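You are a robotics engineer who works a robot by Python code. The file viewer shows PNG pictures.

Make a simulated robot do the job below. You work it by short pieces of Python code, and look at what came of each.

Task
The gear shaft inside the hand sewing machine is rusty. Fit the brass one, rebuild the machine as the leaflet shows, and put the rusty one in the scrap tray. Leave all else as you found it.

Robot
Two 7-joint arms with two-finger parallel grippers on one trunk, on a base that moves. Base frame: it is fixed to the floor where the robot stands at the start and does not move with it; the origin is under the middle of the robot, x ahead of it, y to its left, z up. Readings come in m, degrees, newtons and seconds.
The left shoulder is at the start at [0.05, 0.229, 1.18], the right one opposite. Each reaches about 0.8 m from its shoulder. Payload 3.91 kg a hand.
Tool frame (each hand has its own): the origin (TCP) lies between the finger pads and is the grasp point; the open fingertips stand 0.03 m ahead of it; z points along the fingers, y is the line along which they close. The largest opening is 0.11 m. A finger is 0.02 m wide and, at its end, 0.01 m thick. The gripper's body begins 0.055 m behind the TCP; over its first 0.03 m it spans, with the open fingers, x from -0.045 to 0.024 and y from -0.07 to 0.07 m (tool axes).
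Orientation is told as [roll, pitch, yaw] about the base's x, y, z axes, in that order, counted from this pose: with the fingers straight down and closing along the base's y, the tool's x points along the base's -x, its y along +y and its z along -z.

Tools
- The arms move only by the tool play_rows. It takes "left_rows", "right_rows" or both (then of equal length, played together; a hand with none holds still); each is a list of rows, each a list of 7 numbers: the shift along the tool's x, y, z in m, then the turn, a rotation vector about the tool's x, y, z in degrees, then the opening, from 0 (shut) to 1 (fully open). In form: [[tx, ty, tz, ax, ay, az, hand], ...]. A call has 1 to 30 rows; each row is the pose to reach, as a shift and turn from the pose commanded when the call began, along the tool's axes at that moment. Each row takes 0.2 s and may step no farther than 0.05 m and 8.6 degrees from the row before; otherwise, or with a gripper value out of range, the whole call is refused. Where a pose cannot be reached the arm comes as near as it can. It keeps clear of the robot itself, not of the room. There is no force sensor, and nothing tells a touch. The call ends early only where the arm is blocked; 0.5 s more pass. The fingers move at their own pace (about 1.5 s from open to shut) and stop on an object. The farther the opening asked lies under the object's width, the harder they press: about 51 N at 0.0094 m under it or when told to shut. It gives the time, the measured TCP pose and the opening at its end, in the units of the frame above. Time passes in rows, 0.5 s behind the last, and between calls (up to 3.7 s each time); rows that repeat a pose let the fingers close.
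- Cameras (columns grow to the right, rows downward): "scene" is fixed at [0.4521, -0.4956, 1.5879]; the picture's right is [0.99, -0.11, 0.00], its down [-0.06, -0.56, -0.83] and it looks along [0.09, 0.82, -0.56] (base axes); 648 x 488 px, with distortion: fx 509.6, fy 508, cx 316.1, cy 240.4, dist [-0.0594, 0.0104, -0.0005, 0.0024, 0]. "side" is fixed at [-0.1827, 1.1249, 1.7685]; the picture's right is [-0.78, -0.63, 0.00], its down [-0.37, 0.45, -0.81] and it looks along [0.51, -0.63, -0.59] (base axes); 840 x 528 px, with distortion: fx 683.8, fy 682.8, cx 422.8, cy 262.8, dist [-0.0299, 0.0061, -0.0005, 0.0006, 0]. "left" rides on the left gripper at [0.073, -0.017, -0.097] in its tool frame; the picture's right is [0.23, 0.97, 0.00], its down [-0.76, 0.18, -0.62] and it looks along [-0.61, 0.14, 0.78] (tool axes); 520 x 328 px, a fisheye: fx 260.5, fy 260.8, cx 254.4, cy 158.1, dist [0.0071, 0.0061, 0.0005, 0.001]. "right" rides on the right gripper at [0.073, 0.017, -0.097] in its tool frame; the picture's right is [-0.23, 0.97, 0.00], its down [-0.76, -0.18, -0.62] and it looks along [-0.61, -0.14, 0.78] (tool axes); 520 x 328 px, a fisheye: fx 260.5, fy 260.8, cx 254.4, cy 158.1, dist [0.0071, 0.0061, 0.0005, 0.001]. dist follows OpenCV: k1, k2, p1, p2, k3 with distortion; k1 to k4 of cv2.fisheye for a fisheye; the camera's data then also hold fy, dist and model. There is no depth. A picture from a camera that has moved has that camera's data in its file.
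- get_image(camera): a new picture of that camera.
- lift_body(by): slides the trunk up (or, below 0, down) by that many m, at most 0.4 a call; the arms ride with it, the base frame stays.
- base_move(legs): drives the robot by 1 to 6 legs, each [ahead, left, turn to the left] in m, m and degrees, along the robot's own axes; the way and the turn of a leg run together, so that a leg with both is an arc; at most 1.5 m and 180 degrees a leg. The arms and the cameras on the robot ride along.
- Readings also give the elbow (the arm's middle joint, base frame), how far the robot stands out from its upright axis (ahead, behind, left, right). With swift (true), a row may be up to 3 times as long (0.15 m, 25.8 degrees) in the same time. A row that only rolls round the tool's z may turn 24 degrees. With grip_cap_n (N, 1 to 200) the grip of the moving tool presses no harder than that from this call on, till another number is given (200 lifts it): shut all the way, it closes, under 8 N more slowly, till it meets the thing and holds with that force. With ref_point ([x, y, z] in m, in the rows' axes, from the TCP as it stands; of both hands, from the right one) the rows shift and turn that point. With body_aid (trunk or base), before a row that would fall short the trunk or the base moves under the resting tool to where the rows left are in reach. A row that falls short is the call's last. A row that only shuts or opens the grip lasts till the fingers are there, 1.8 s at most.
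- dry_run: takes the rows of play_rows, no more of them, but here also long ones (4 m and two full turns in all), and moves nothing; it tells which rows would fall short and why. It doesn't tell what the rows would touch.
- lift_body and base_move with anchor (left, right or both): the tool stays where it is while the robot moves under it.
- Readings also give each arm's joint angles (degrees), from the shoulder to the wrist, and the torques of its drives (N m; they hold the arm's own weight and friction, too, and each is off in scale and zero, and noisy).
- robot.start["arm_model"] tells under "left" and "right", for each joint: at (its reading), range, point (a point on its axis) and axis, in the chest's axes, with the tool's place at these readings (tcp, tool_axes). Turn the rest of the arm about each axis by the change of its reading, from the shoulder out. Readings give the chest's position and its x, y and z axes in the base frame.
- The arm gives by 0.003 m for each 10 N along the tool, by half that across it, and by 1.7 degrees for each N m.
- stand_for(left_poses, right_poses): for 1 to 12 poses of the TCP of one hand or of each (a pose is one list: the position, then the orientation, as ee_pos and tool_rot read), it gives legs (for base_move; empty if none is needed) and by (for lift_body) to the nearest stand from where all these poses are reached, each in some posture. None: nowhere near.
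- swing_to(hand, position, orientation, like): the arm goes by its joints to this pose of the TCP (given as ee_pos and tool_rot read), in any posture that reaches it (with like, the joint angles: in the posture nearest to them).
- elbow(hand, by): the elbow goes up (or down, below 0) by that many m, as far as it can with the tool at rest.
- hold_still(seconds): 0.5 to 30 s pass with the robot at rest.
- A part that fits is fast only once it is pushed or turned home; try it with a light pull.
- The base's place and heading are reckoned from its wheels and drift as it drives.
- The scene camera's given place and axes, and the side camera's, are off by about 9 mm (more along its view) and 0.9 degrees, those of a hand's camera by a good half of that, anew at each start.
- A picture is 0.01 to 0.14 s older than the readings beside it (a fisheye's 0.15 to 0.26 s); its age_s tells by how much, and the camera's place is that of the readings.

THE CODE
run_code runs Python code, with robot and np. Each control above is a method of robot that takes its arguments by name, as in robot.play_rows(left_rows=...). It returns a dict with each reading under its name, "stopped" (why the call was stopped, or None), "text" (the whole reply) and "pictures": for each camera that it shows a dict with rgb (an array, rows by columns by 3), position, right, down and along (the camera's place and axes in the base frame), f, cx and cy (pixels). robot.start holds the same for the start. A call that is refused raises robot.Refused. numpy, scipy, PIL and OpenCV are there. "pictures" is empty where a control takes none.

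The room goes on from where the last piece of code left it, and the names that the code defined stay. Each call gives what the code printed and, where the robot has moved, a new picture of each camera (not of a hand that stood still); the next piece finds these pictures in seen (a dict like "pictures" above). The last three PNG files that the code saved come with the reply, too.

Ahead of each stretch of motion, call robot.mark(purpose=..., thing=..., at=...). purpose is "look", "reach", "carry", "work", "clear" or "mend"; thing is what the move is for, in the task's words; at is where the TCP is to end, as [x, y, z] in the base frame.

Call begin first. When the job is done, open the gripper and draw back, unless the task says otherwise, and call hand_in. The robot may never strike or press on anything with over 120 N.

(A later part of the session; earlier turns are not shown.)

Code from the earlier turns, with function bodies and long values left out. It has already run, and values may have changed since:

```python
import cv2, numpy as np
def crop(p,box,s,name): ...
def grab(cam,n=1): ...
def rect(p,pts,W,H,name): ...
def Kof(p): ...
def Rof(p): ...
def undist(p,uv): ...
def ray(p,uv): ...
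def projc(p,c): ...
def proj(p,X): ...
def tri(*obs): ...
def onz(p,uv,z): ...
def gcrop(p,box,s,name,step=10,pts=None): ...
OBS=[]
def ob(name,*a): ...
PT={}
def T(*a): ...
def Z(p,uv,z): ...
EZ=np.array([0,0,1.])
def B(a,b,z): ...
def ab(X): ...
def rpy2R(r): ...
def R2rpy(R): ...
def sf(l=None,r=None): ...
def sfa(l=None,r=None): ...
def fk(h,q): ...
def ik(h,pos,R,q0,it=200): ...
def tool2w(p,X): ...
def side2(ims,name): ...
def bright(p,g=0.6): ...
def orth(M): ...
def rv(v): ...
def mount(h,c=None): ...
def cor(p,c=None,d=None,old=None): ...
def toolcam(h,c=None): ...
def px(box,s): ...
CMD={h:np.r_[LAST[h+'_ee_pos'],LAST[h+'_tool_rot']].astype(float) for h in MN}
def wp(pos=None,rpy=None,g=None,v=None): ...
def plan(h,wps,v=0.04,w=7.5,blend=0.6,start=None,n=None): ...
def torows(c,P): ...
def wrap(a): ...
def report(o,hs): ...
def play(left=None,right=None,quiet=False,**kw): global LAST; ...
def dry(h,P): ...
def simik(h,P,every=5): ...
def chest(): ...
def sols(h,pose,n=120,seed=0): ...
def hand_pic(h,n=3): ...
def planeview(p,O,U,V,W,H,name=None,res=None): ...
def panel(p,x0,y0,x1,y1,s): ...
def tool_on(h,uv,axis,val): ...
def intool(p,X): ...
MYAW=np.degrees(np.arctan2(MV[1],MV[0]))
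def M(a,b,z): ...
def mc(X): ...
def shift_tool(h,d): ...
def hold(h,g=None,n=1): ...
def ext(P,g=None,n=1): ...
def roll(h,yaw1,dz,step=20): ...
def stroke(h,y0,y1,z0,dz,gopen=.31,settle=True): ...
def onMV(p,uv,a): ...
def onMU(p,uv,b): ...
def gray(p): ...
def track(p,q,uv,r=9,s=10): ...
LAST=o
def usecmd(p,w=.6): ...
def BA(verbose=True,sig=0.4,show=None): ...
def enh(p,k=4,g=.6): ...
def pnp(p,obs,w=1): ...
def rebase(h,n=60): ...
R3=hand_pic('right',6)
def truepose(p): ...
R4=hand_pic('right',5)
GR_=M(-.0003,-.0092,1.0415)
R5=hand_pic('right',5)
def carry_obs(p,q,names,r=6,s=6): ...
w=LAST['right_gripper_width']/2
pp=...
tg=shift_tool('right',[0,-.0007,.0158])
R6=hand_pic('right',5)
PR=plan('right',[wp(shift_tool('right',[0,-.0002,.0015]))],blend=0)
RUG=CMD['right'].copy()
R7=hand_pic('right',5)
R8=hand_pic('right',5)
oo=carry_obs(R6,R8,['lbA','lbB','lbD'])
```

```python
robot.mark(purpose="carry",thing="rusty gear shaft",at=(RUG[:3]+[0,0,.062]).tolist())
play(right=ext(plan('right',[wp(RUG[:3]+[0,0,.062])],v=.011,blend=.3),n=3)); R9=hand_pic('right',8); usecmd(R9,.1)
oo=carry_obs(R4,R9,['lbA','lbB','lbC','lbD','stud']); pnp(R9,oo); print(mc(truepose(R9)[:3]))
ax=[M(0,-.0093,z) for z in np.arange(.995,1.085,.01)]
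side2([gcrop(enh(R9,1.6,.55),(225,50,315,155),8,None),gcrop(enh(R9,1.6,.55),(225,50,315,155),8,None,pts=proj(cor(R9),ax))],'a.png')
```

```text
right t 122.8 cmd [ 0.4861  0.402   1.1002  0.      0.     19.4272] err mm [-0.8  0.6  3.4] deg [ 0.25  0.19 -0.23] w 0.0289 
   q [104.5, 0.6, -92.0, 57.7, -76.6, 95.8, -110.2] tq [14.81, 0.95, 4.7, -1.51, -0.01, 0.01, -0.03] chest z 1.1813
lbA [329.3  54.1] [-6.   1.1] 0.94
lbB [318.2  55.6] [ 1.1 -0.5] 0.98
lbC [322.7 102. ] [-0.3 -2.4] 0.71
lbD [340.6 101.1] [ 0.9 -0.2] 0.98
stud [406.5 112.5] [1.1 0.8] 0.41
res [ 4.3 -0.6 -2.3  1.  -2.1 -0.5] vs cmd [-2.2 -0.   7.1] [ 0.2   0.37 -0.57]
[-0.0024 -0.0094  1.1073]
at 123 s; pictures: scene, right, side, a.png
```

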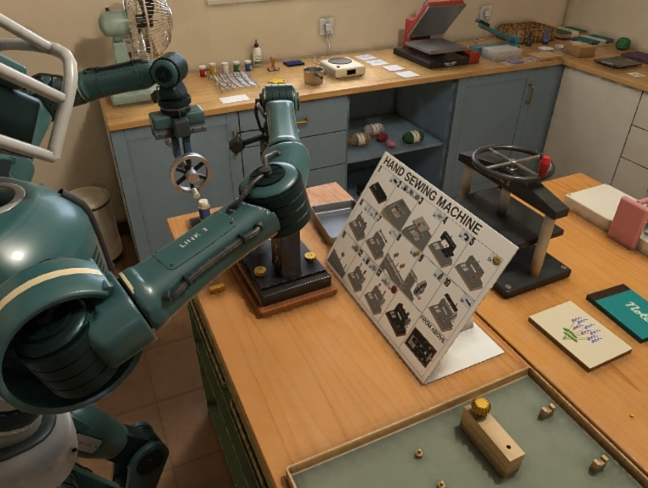

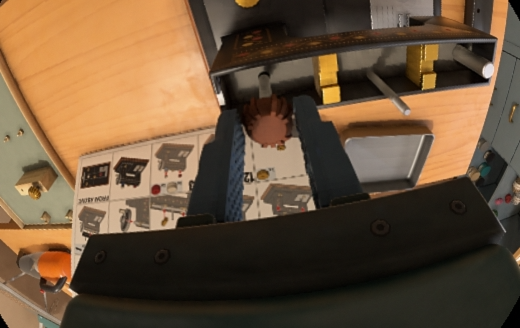

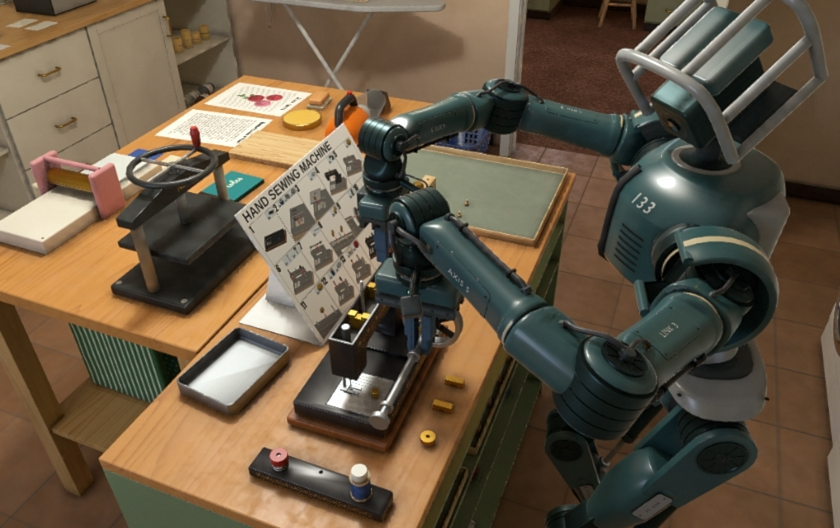

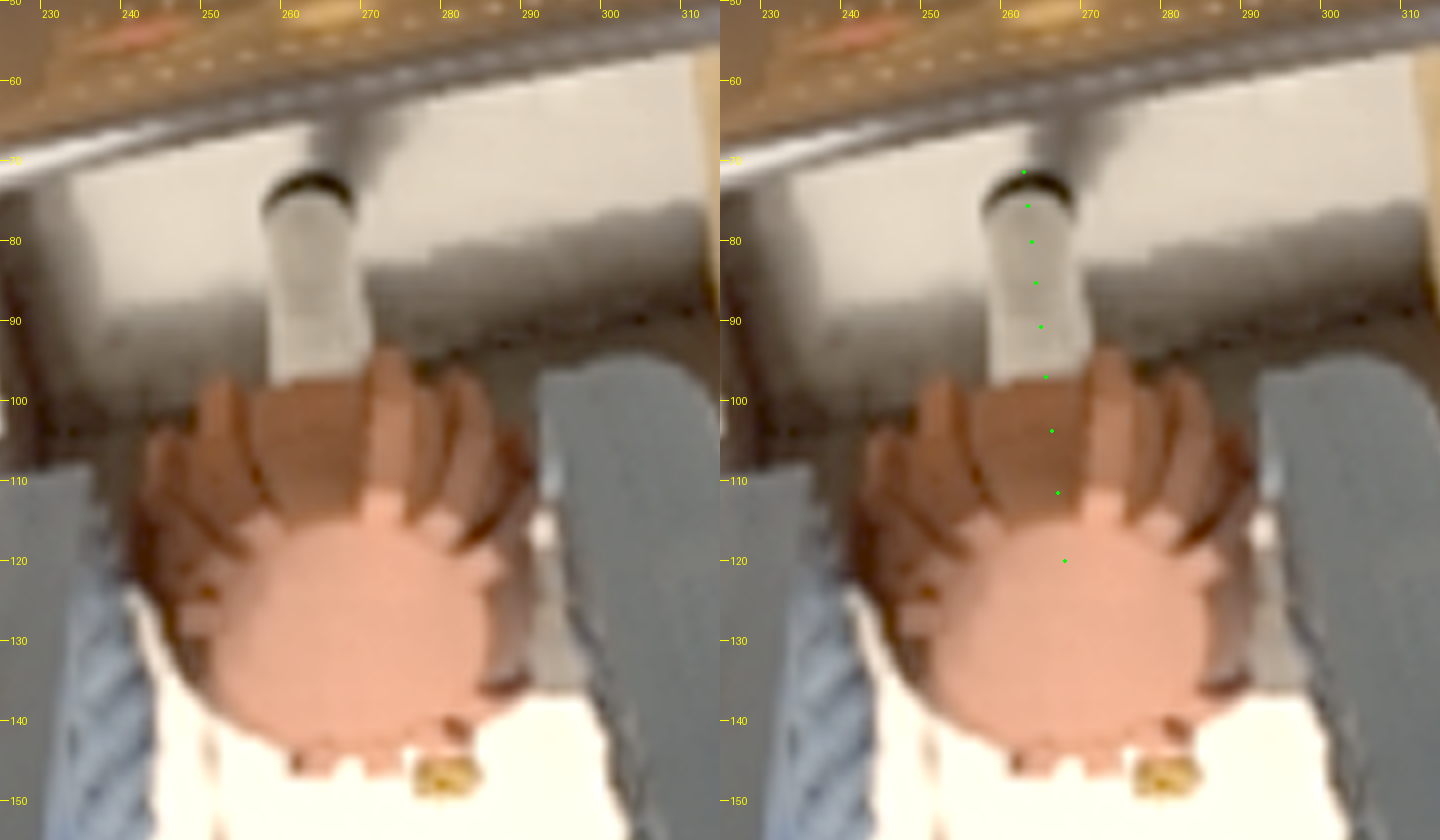

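```python
R9['d']=np.zeros(6)
oo=carry_obs(R3,R9,['lbA','lbB','lbC','lbD','stud','needle'],r=5,s=4); pnp(R9,oo); print(mc(truepose(R9)[:3]))
robot.mark(purpose="carry",thing="rusty gear shaft",at=(RUG[:3]+[0,0,.105]).tolist())
play(right=ext(plan('right',[wp(RUG[:3]+[0,0,.105])],v=.015,blend=.3),n=3)); R10=hand_pic('right',8); usecmd(R10,.1)
oo10=carry_obs(R3,R10,['lbA','lbB','lbC','lbD','stud','needle'],r=5,s=4); pnp(R10,oo10); print(mc(truepose(R10)[:3]))
side2([gcrop(enh(R10,1.6,.55),(225,35,315,155),8,None),gcrop(enh(R10,1.2,.6),(290,20,410,110),6,None,pts=proj(cor(R10),[PT[k] for k in ('lbA','lbB','lbC','lbD','stud')]))],'a.png')
```

```text
lbA [336.2  52.6] [ 1.  -0.4] 0.99
lbB [318.   54.7] [ 1.  -1.3] 0.98
lbC [323. 104.] [ 0.  -0.4] 0.97
lbD [340.6 101.3] [ 0.9 -0. ] 0.98
stud [405.9 111.3] [ 0.4 -0.4] 0.83
needle [488.3  69.6] [ 1.2 -0.3] 0.91
res [-0.3 -0.3 -0.3  0.6  0.5 -0.1 -0.3 -0.4  0.5  0.1 -0.2  0.1] vs cmd [-0.   0.6  2.6] [ 0.13  0.15 -0.14]
[-0.0001 -0.0096  1.1028]
right t 124.3 cmd [ 0.4861  0.402   1.1432  0.      0.     19.4272] err mm [-1.8  1.6  4.7] deg [ 0.25  0.19 -0.23] w 0.0289 
   q [108.2, -1.2, -90.0, 52.9, -74.9, 100.2, -112.2] tq [14.86, 1.84, 4.46, -1.57, -0.02, 0.0, 0.05] chest z 1.1813
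lbA [319.4  38.7] [1.3 0.1] 0.95
lbB [304.3  41. ] [ 1.1 -0.2] 0.98
lbC [310.   82.3] [0.4 0.8] 0.97
lbD [324.8  80.2] [1.2 1.3] 0.97
stud [377.   84.6] [0.8 1.2] 0.91
needle [454.1  52.1] [1.  0.5] 0.92
res [-0.3  0.3 -0.2  0.6  0.4 -0.2 -0.4 -0.6  0.4 -0.3  0.2  0.2] vs cmd [-1.5  1.   2.9] [ 0.23  0.17 -0.13]
[-0.0014 -0.0086  1.1461]
at 124 s; pictures: scene, right, side, a.png
```

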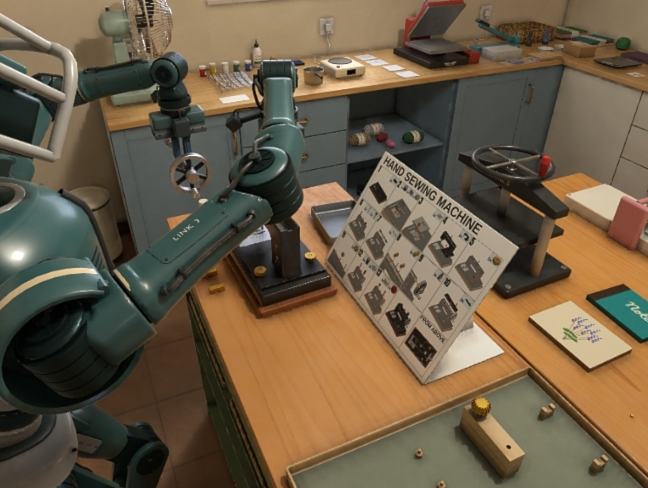

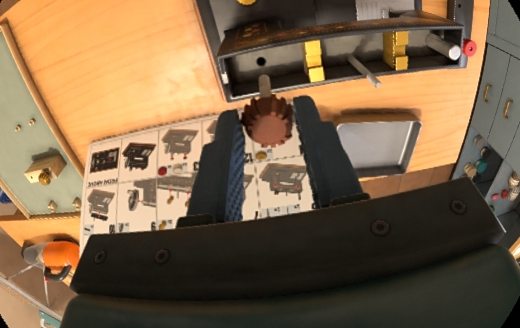

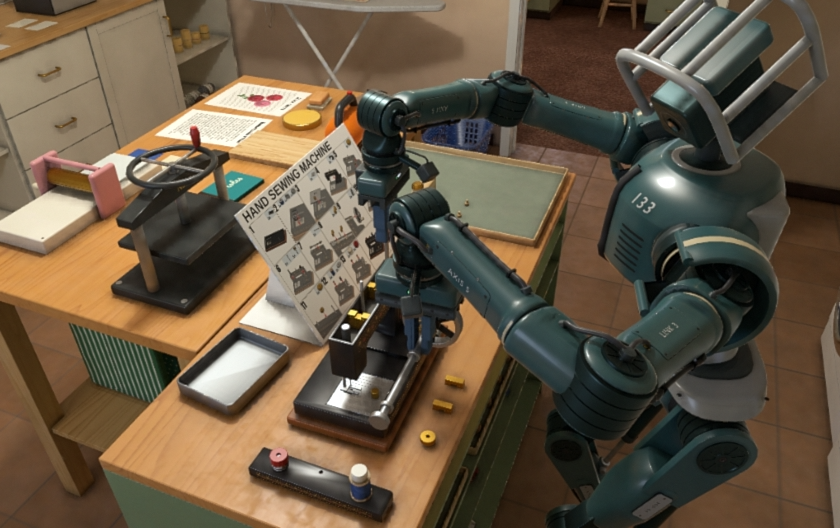

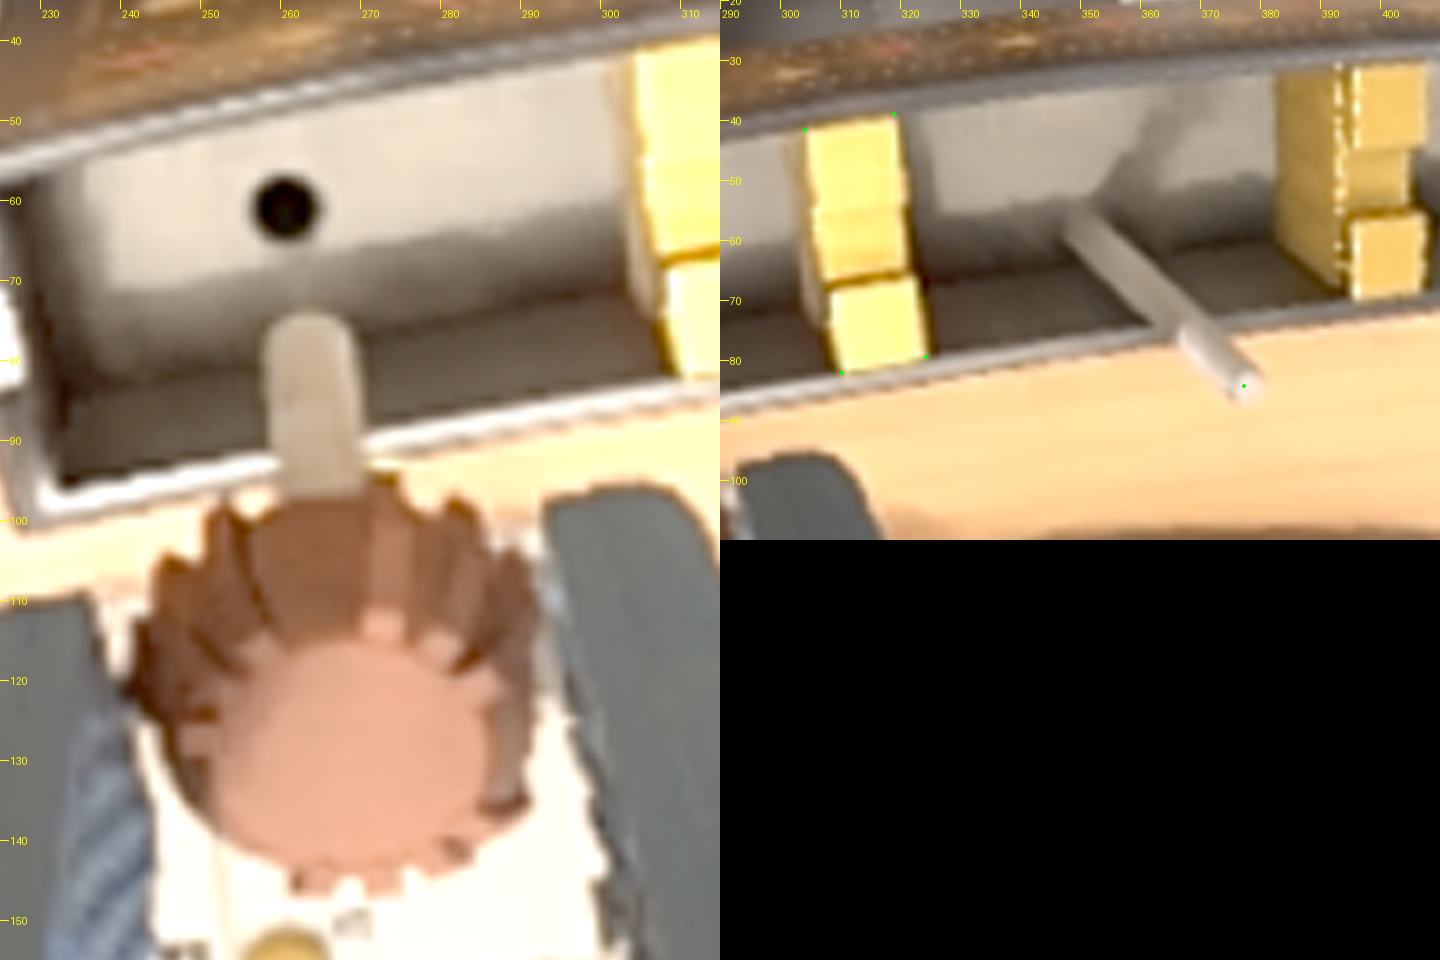

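```python
for p,o_ in ((R9,oo),(R10,oo10)):
    for n,uv in o_: ob(n,(p,uv))
    p['sig']=.002
print('bore',mc(Z(R10,(260.6,61.0),1.005)),np.linalg.norm(Z(R10,(256.1,61.0),1.005)-Z(R10,(265.1,61.0),1.005)))
for z in (.085,.09,.095,.10): print(tool_on('right',(263.6,79.2),2,z),np.linalg.norm(tool_on('right',(258,79.2),2,z)-tool_on('right',(269.3,79.2),2,z)))
print('gear top',tool_on('right',(268.5,129),2,.020))
CMD['right']=truepose(R10)
H=PT['hole'].copy(); print(H,PT['gear'])
tg=np.r_[H[:2],1.03]
PR=plan('right',[wp(B(.60,.10,1.15),[0,0,8]),wp(np.r_[H[:2],1.09],[0,0,-30]),wp(tg,v=.025)])
simik('right',PR,3); dry('right',PR)
```

```text
bore [ 0.001  -0.0097  1.005 ] 0.008236919563148327
[ 0.001  -0.0001  0.085 ] 0.008118051337503044
[-0.001  -0.0004  0.09  ] 0.008347742225467046
[-0.003  -0.0006  0.095 ] 0.008577433113431052
[-0.0049 -0.0008  0.1   ] 0.008807124001395054
gear top [-0.0005 -0.      0.02  ]
[ 0.786  -0.0869  0.9076] [ 0.7655 -0.0189  0.9298]
0 [ 0.491  0.39   1.146  0.247  0.072 18.137] [ 108.    2.  -90.   57.  -75.  100. -110.] 0 elbow [ 0.469 -0.047  1.278]
3 [0.537 0.289 1.149 0.035 0.01  9.179] [ 109.   22.  -90.   76.  -74.  101. -102.] 0 elbow [ 0.479 -0.154  1.278]
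6 [ 0.599  0.192  1.136  0.     0.    -0.724] [ 109.   38.  -92.   83.  -76.  101. -102.] 0 elbow [ 0.463 -0.239  1.264]
9 [  0.663   0.096   1.12    0.      0.    -10.737] [ 108.   50.  -95.   80.  -80.  101. -108.] 0 elbow [ 0.437 -0.297  1.247]
12 [  0.727   0.001   1.105   0.      0.    -20.749] [ 108.   57.  -97.   68.  -84.  101. -116.] 0 elbow [ 0.42  -0.324  1.236]
15 [  0.783  -0.083   1.082   0.      0.    -29.572] [ 105.   56.  -98.   47.  -87.   98. -128.] 0 elbow [ 0.425 -0.319  1.227]
18 [  0.786  -0.087   1.03    0.      0.    -30.   ] [  99.   57.  -99.   48.  -86.   92. -127.] 0 elbow [ 0.424 -0.325  1.207]
every row is in reach
at 124 s; pictures: scene, side
```

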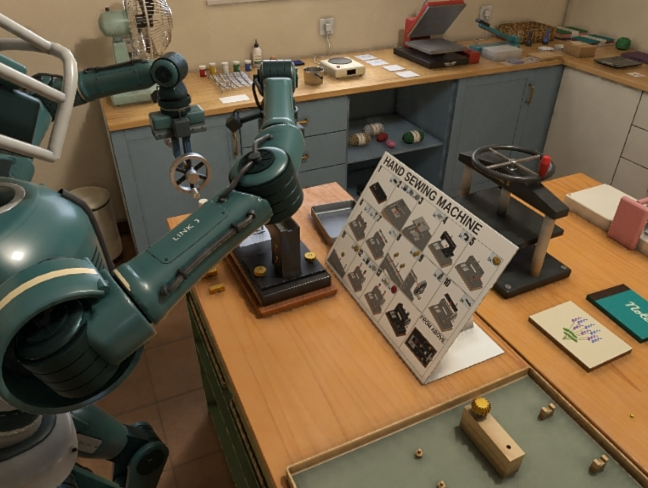

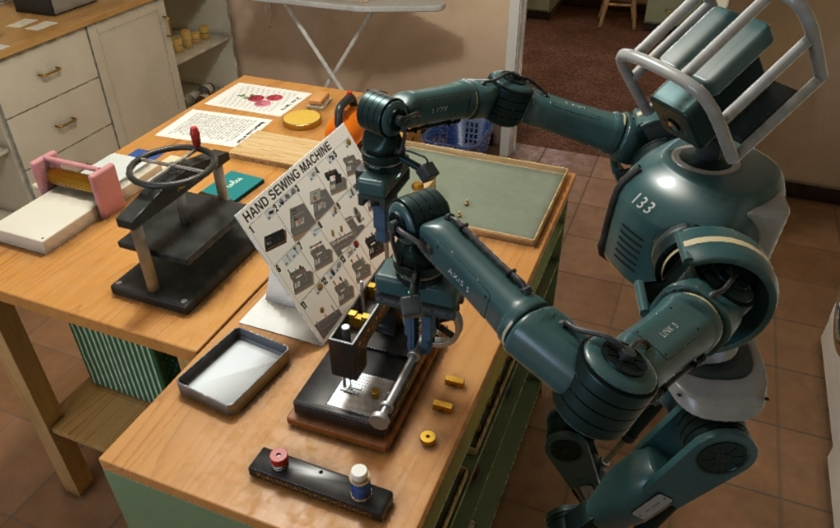

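```python
tg=np.r_[H[:2],1.02]
robot.mark(purpose="carry",thing="rusty gear shaft",at=[H[0],H[1],0.953])
PR=plan('right',[wp(B(.60,.10,1.15),[0,0,10]),wp(np.r_[H[:2],1.075],[0,0,-10]),wp(tg,v=.022)])
dry('right',PR)
play(right=ext(PR,n=3)); R11=hand_pic('right',6); usecmd(R11,.1)
S20=grab('scene',4); D20=grab('side',4); S20['cam']='scene'; D20['cam']='side'
gcrop(enh(R11,1.0,.7),(200,20,400,155),7,'a.png',pts=proj(cor(R11),[PT[k] for k in ('hole','gear')]))
side2([gcrop(S20,(450,330,570,488),6,None),gcrop(D20,(395,110,465,220),8,None)],'b.png')
```

```text
every row is in reach
right t 128.8 cmd [  0.786   -0.0869   1.02     0.       0.     -10.    ] err mm [2.8 0.7 2.4] deg [-0.23 -0.16 -0.  ] w 0.0289 
   q [96.6, 56.5, -96.4, 47.3, -87.1, 91.8, -148.0] tq [12.91, -1.89, 4.4, -0.55, -0.02, 0.1, 0.02] chest z 1.1832
at 129 s; pictures: scene, right, side, a.png, b.png
```

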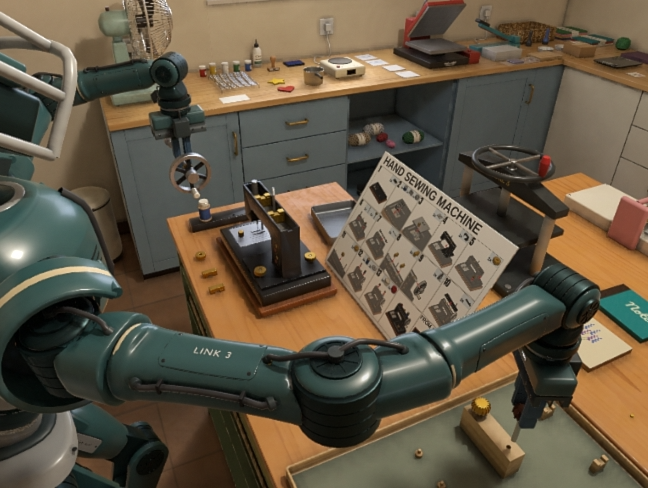

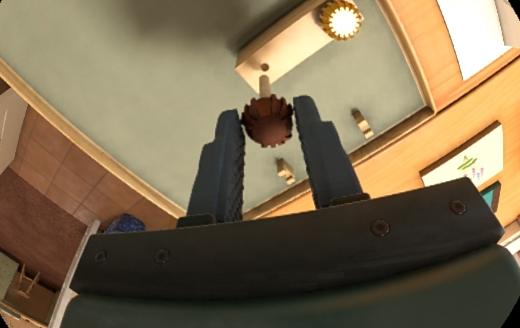

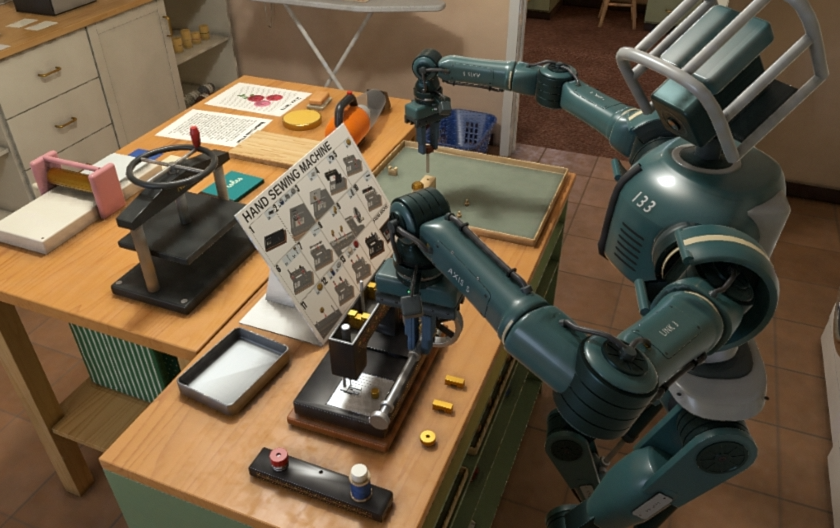

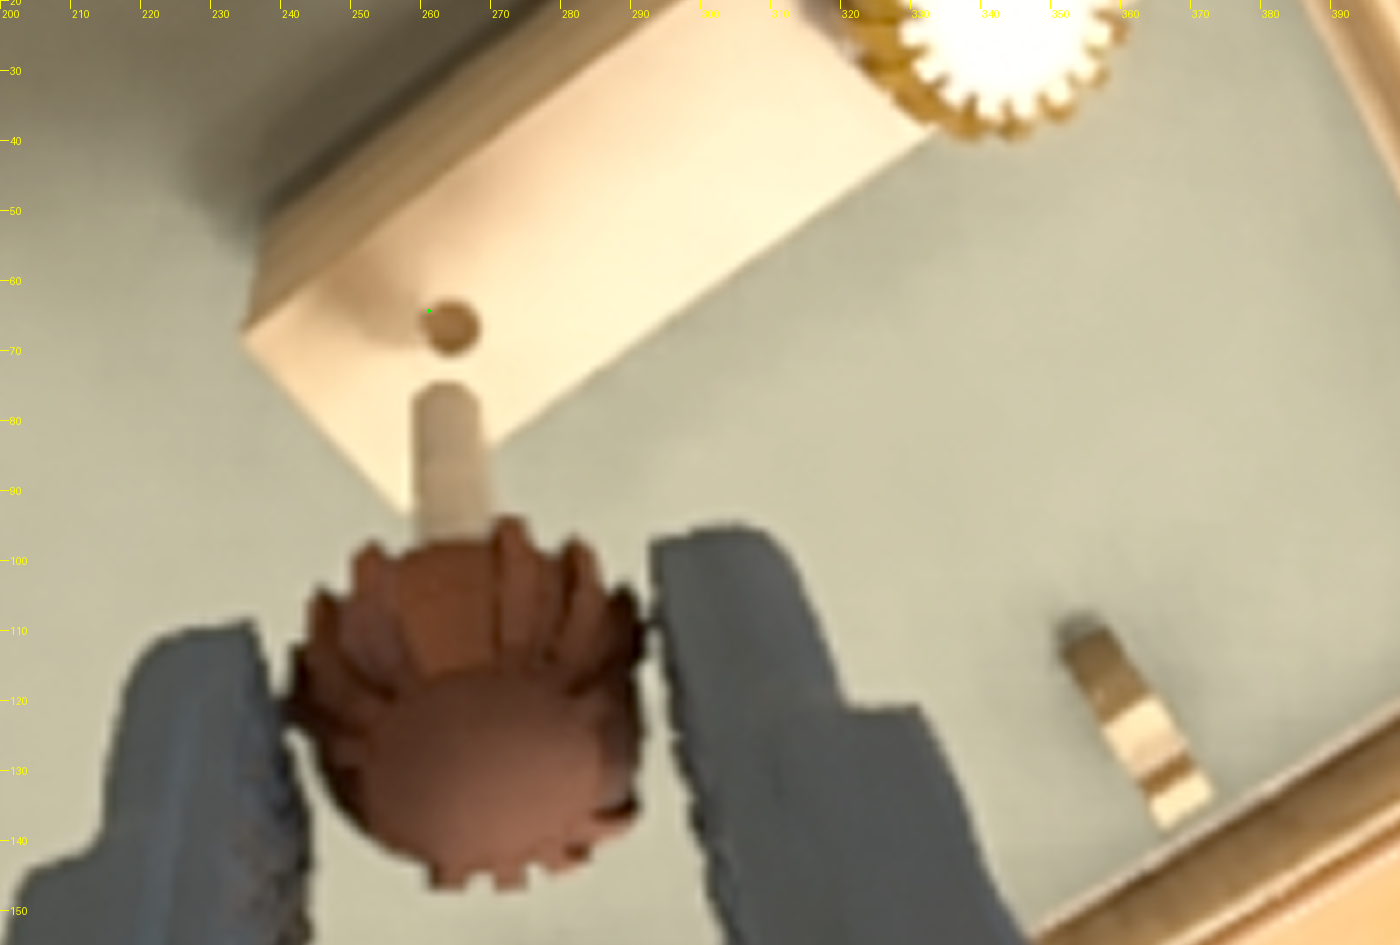

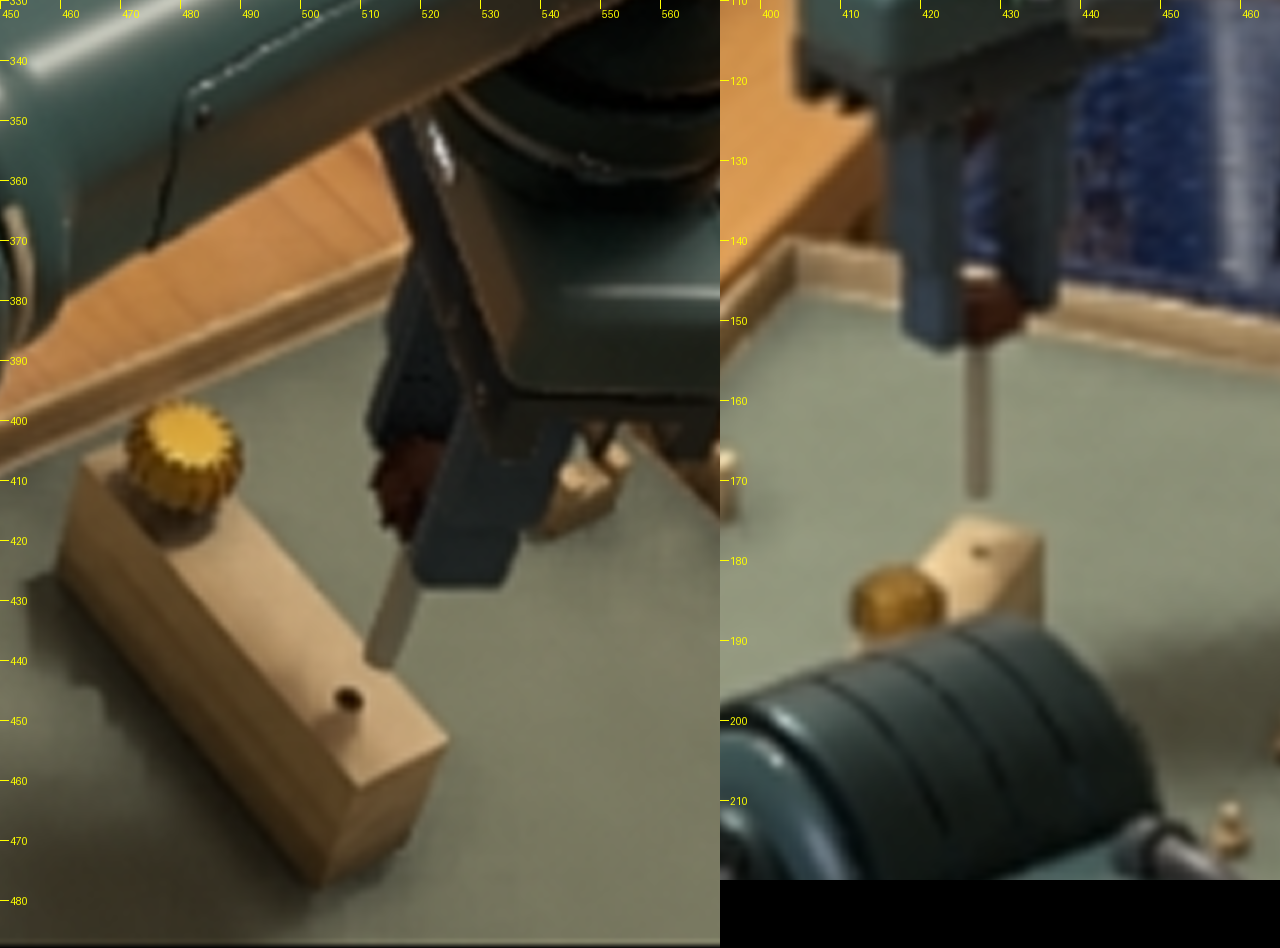

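```python
tip,r=T((S20,(513.2,440.0)),(D20,(427.3,171.8))); hol,r2=T((S20,(508.1,446.5)),(D20,(427.5,179.0)))
Rt=rpy2R(CMD['right'][3:]); print(tip,r,hol,r2,'hole-tip in tool',Rt.T@(hol-tip))
dz=tip[2]-hol[2]
for zt_ in (.087,.089,.091):
    a=tool_on('right',(263.7,79.0),2,zt_); b=tool_on('right',(264.4,66.7),2,zt_+dz); print(zt_,a,b,b-a)
g=R11['rgb'].astype(float)
print(np.round(g[66:68,256:273,2].mean(0))); print(np.round(g[59:74,264,2])); print(np.round(g[79:81,255:273,2].mean(0)))
g=R10['rgb'].astype(float); print(np.round(g[61,253:269,1]))
g=S20['rgb'].astype(float); print(np.round(g[446:448,502:515,0].mean(0))); print(np.round(g[432,508:524,0]))
gcrop(enh(R11,1.0,1),(250,55,280,95),24,'a.png',step=5)
```

```text
[ 0.789  -0.0885  0.9258] [[0.1, -0.1], [0.1, 0.1]] [ 0.7864 -0.0863  0.9068] [[0.2, -0.2], [0.1, 0.1]] hole-tip in tool [0.0029 0.0018 0.0191]
0.087 [ 0.0003 -0.0001  0.087 ] [0.0031 0.0017 0.1061] [0.0027 0.0018 0.0191]
0.089 [-0.0005 -0.0002  0.089 ] [0.0024 0.0016 0.1081] [0.0028 0.0018 0.0191]
0.091 [-0.0012 -0.0003  0.091 ] [0.0017 0.0016 0.1101] [0.003  0.0019 0.0191]
[ 94.  96.  97.  96.  74.  50.  40.  40.  38.  38.  34.  29.  56. 147. 175. 180. 181.]
[147. 149. 152. 139.  85.  33.  34.  38.  38.  34.  22.  32. 105. 174. 173.]
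[170. 171. 172. 168.  96.  63.  70.  75.  78.  78.  82.  84.  88.  98. 151. 173. 177. 177.]
[126. 127. 113.  73.  18.   0.   0.   1.   1.   0.   0.   7.  44.  92. 123. 123.]
[161. 164. 170. 173. 104.  51.  40.  49. 100. 186. 196. 196. 196.]
[124. 123. 123. 124. 126.  98.  86.  86.  84.  82.  82. 101. 126. 125. 123. 123.]
at 129 s; pictures: a.png
```

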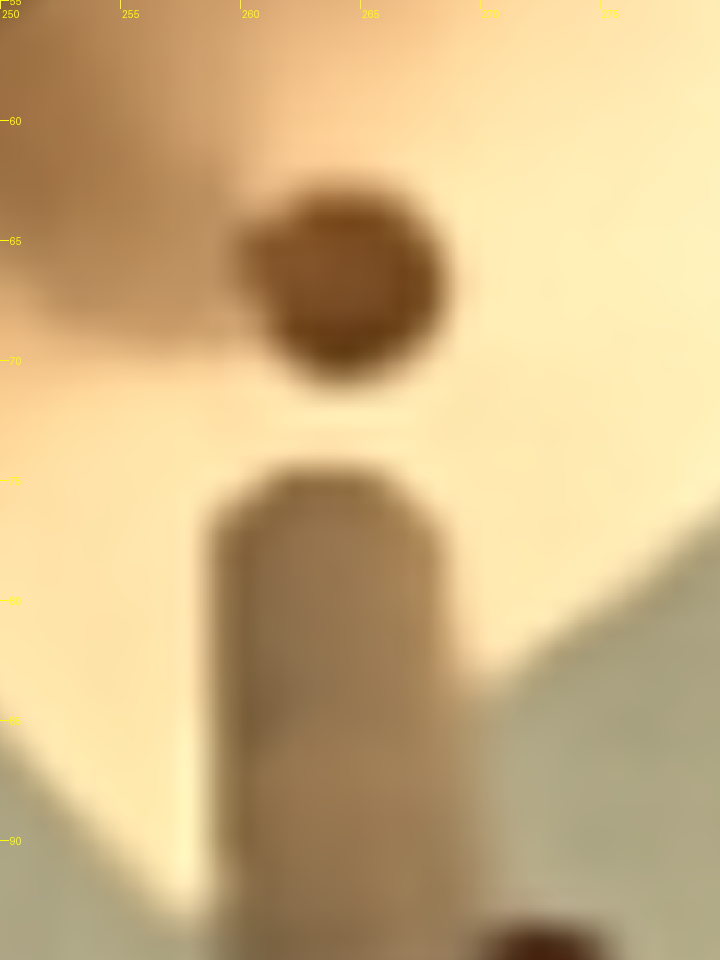

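```python
ob('hole',(R11,(264.4,66.9))); R11['sig']=.002
ZT=0.8585
def laypose(tipab,yaw,pitch,alpha):
    R=rpy2R([0,pitch,yaw]); zt_=R[:,2]; dh=zt_*[1,1,0]; dh/=np.linalg.norm(dh); al=np.radians(alpha)
    G=B(tipab[0],tipab[1],ZT+.004*np.cos(al))-dh*.062*np.cos(al)+EZ*.062*np.sin(al)
    return G-.027*zt_
CMD['right'][:3]+=np.array([.0028,.0007,.0024])*.8
for yaw in (-73,-100):
    t0=laypose((.53,.03),yaw,58,32); t1=laypose((.53,.03),yaw,58,11.7); print(yaw,ab(t0),ab(t1))
    PR=plan('right',[wp(CMD['right'][:3]+[0,0,.025]),wp(t0+[0,0,.08],[0,58,yaw]),wp(t0+[0,0,.006],v=.025)],w=7.5)
    simik('right',PR,4); dry('right',PR)
gcrop(R11,(310,0,380,50),14,'a.png',step=5,pts=proj(cor(R11),[PT['gear']]))
```

```text
-73 [ 0.5295 -0.0455  0.9091] [ 0.5294 -0.0536  0.8893]
0 [  0.786  -0.085   1.033   0.      0.39  -10.423] [  98.   56.  -96.   47.  -87.   93. -147.] 0 elbow [ 0.426 -0.322  1.206]
4 [  0.706  -0.025   1.029   0.     17.734 -29.263] [  95.   60.  -93.   62.  -73.  100. -116.] 0 elbow [ 0.412 -0.339  1.197]
8 [  0.615   0.043   1.01    0.     37.387 -50.61 ] [ 87.  71. -90.  86. -53.  83. -86.] 0 elbow [ 0.371 -0.376  1.177]
12 [  0.526   0.109   0.987   0.     56.353 -71.211] [ 76.  81. -92. 112. -42.  46. -75.] 0 elbow [ 0.322 -0.406  1.166]
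16 [  0.519   0.115   0.915   0.     58.    -73.   ] [ 66.  77. -95. 108. -36.  37. -89.] 0 elbow [ 0.335 -0.397  1.146]
every row is in reach
-100 [ 0.4953 -0.037   0.9091] [ 0.4915 -0.0442  0.8893]
0 [  0.787  -0.085   1.033   0.      0.309 -10.48 ] [  98.   56.  -96.   47.  -87.   93. -147.] 0 elbow [ 0.426 -0.322  1.206]
4 [  0.714  -0.038   1.033   0.     14.139 -31.94 ] [  96.   62.  -94.   63.  -75.   99. -114.] 0 elbow [ 0.406 -0.345  1.2  ]
8 [  0.632   0.016   1.017   0.     29.823 -56.276] [ 91.  74. -91.  87. -60.  84. -80.] 0 elbow [ 0.359 -0.385  1.184]
12 [  0.549   0.07    1.002   0.     45.506 -80.612] [ 84.  87. -94. 115. -58.  50. -55.] 0 elbow [ 0.295 -0.418  1.178]
16 [  0.484   0.113   0.969   0.     57.946 -99.916] [  75.   90. -102.  135. -113.   13.    3.] 0 elbow [ 0.279 -0.424  1.174]
19 [   0.484    0.113    0.915    0.      58.    -100.   ] [  62.   85. -100.  130. -148.    7.   31.] 0 elbow [ 0.299 -0.416  1.157]
every row is in reach
at 129 s; pictures: scene, side, a.png
```

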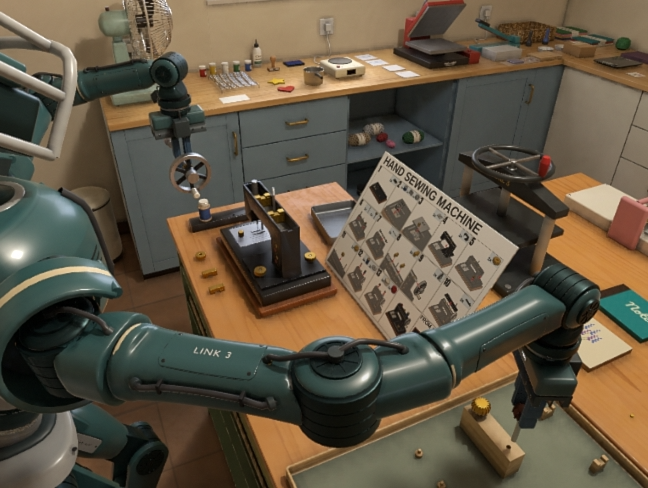

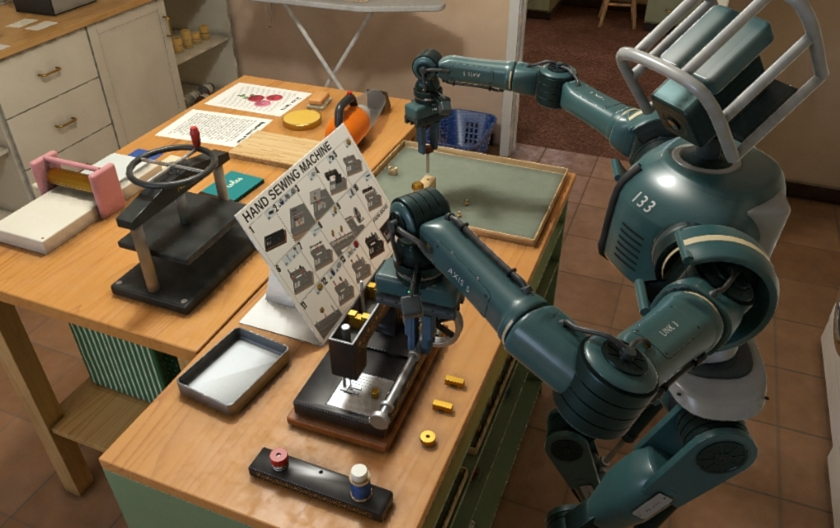

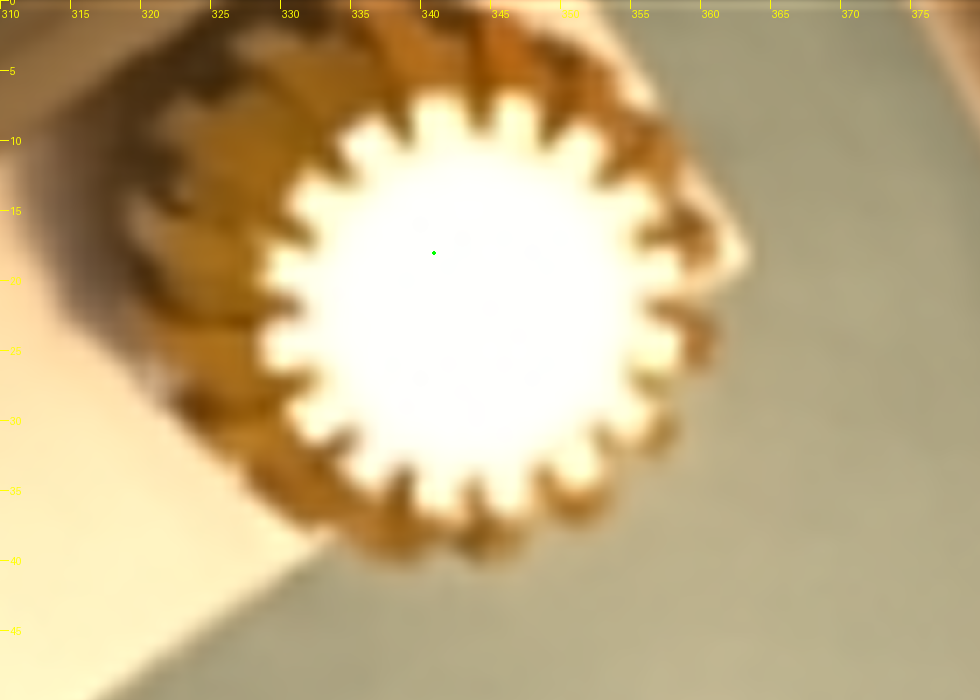

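```python
ob('gear',(R11,(343.6,21.8)))
yaw=-73; t0=laypose((.53,.03),yaw,58,32); t1=laypose((.53,.03),yaw,58,11.7)
robot.mark(purpose="carry",thing="rusty gear shaft",at=t1.tolist())
PR=plan('right',[wp(CMD['right'][:3]+[0,0,.025]),wp(t0+[0,0,.08],[0,58,yaw]),wp(t0+[0,0,.004],v=.022)],w=7.5)
play(right=ext(PR,n=3)); R12=hand_pic('right',4); usecmd(R12,.3)
S21=grab('scene',4); D21=grab('side',4); S21['cam']='scene'; D21['cam']='side'
c=proj(cor(S21),t0)[0]; d=proj(cor(D21),t0)[0]; print(c,d)
side2([gcrop(bright(S21,.8),(int(c[0])-60,int(c[1])-50,int(c[0])+50,int(c[1])+50),7,None),gcrop(bright(D21,.8),(int(d[0])-50,int(d[1])-40,int(d[0])+40,int(d[1])+60),7,None)],'a.png')
gcrop(R12,(210,30,330,160),6,'b.png')
```

```text
right t 132.9 cmd [  0.5188   0.1149   0.9131   0.      58.     -73.    ] err mm [-1.4 -1.2 -1.5] deg [-0.29 -0.09 -0.1 ] w 0.0289 
   q [69.1, 77.0, -98.2, 108.2, -35.0, 36.0, -89.7] tq [7.16, 3.29, 5.5, 1.61, 0.39, -0.08, 0.03] chest z 1.182
[316.3466 364.0289] [465.7693 250.6827]
at 133 s; pictures: scene, right, side, a.png, b.png
```

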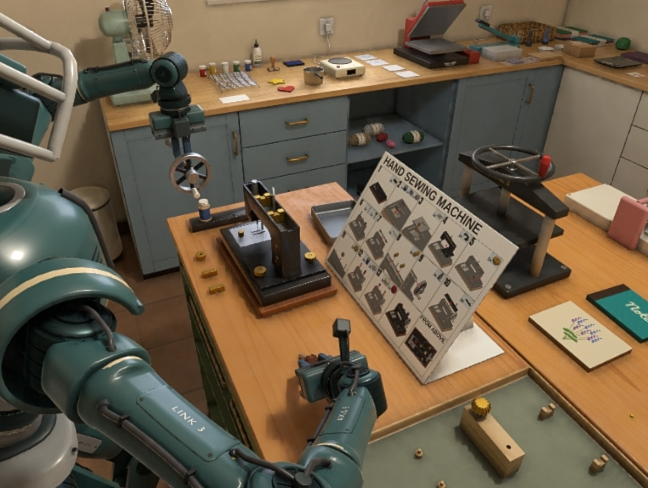

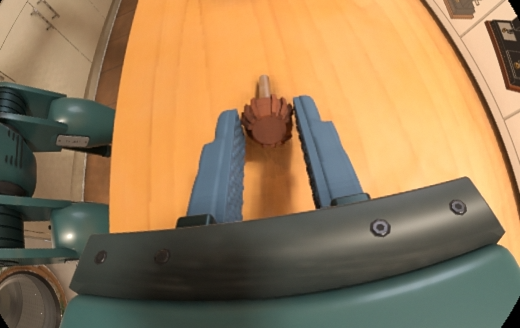

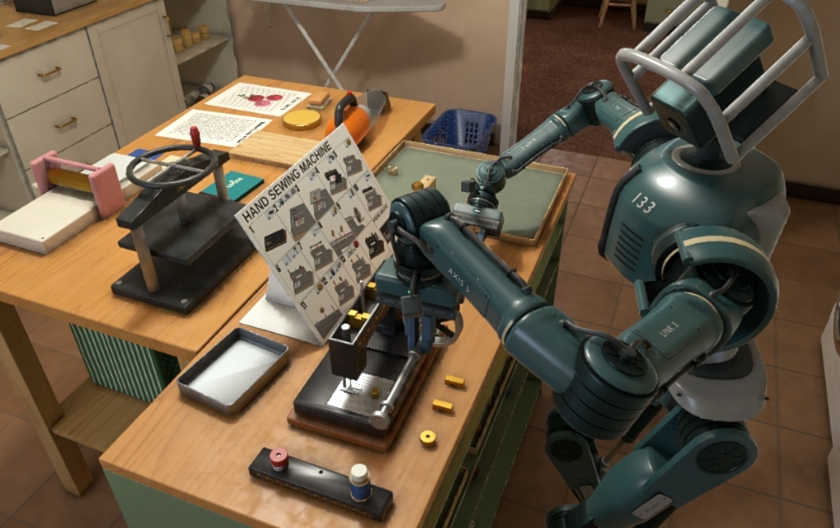

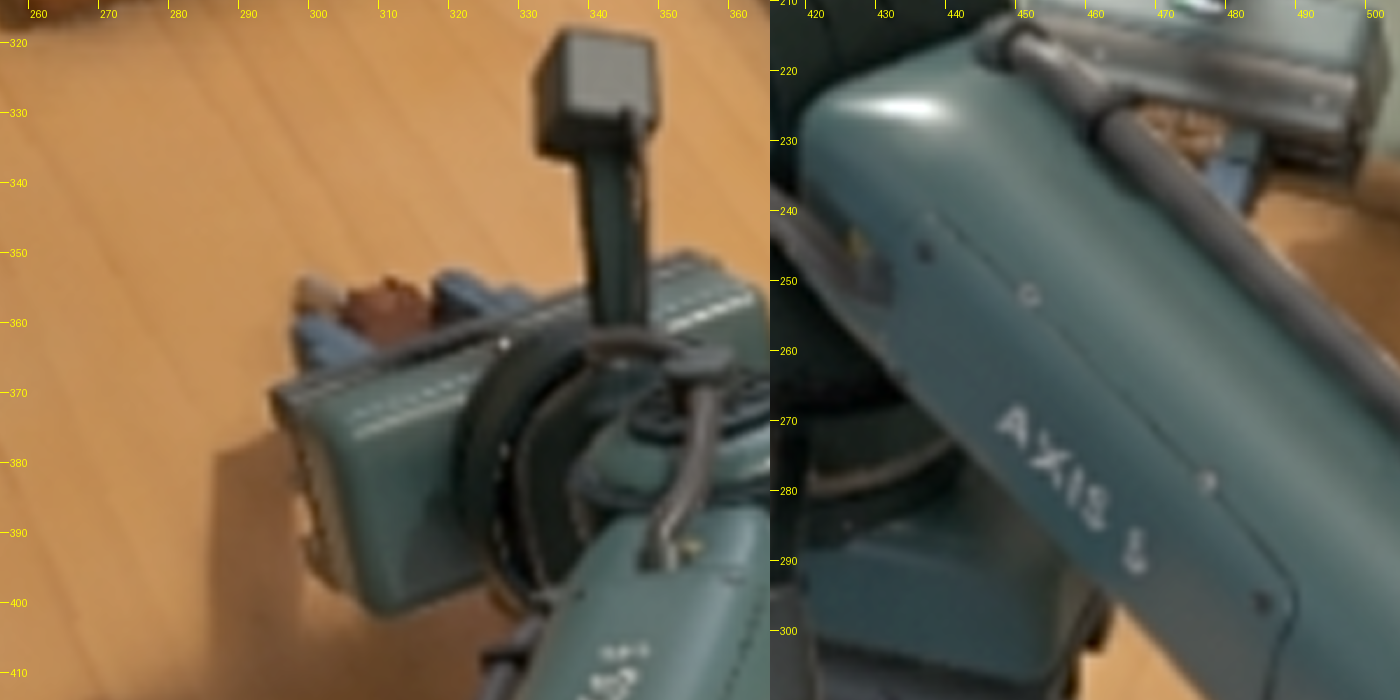

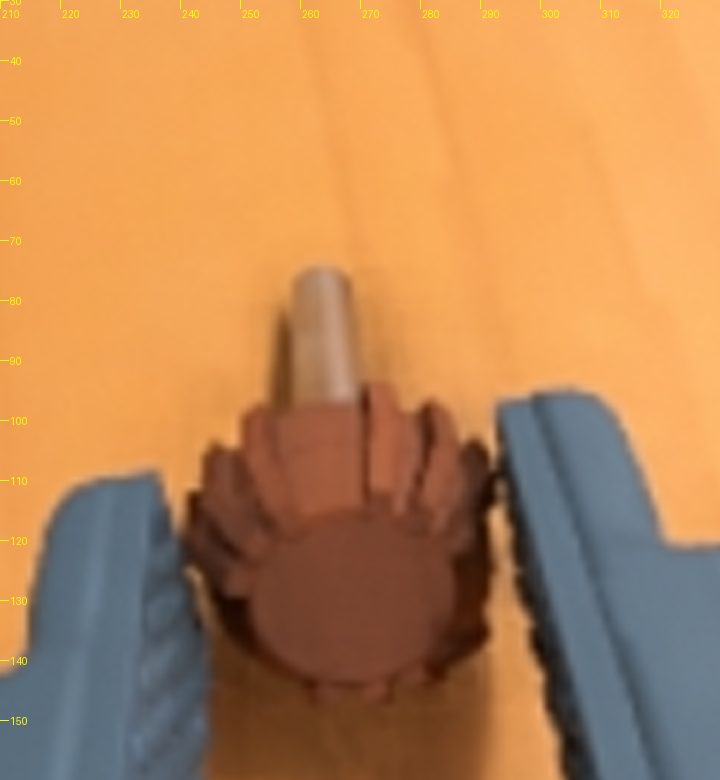

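```python
tm=laypose((.53,.03),yaw,58,22)
PR=plan('right',[wp(t0+[0,0,.001]),wp(tm)],v=.004,blend=0)
play(right=ext(PR,n=2),grip_cap_n=15); R13=hand_pic('right',3)
side2([gcrop(R12,(210,30,330,160),6,None),gcrop(R13,(210,30,330,160),6,None)],'a.png')
for p in (R12,): print(tool_on('right',(263.6,79),2,.089))
```

```text
right t 134.2 cmd [  0.5203   0.1102   0.8997   0.      58.     -73.    ] err mm [ 0.6  0.1 -1.3] deg [-0.3  -0.04 -0.02] w 0.0294 
   q [66.6, 76.5, -97.8, 106.5, -33.0, 36.0, -93.4] tq [8.0, 3.69, 5.37, 1.63, 0.33, -0.1, 0.02] chest z 1.182
[-0.0004 -0.0003  0.089 ]
at 134 s; pictures: scene, right, side, a.png
```

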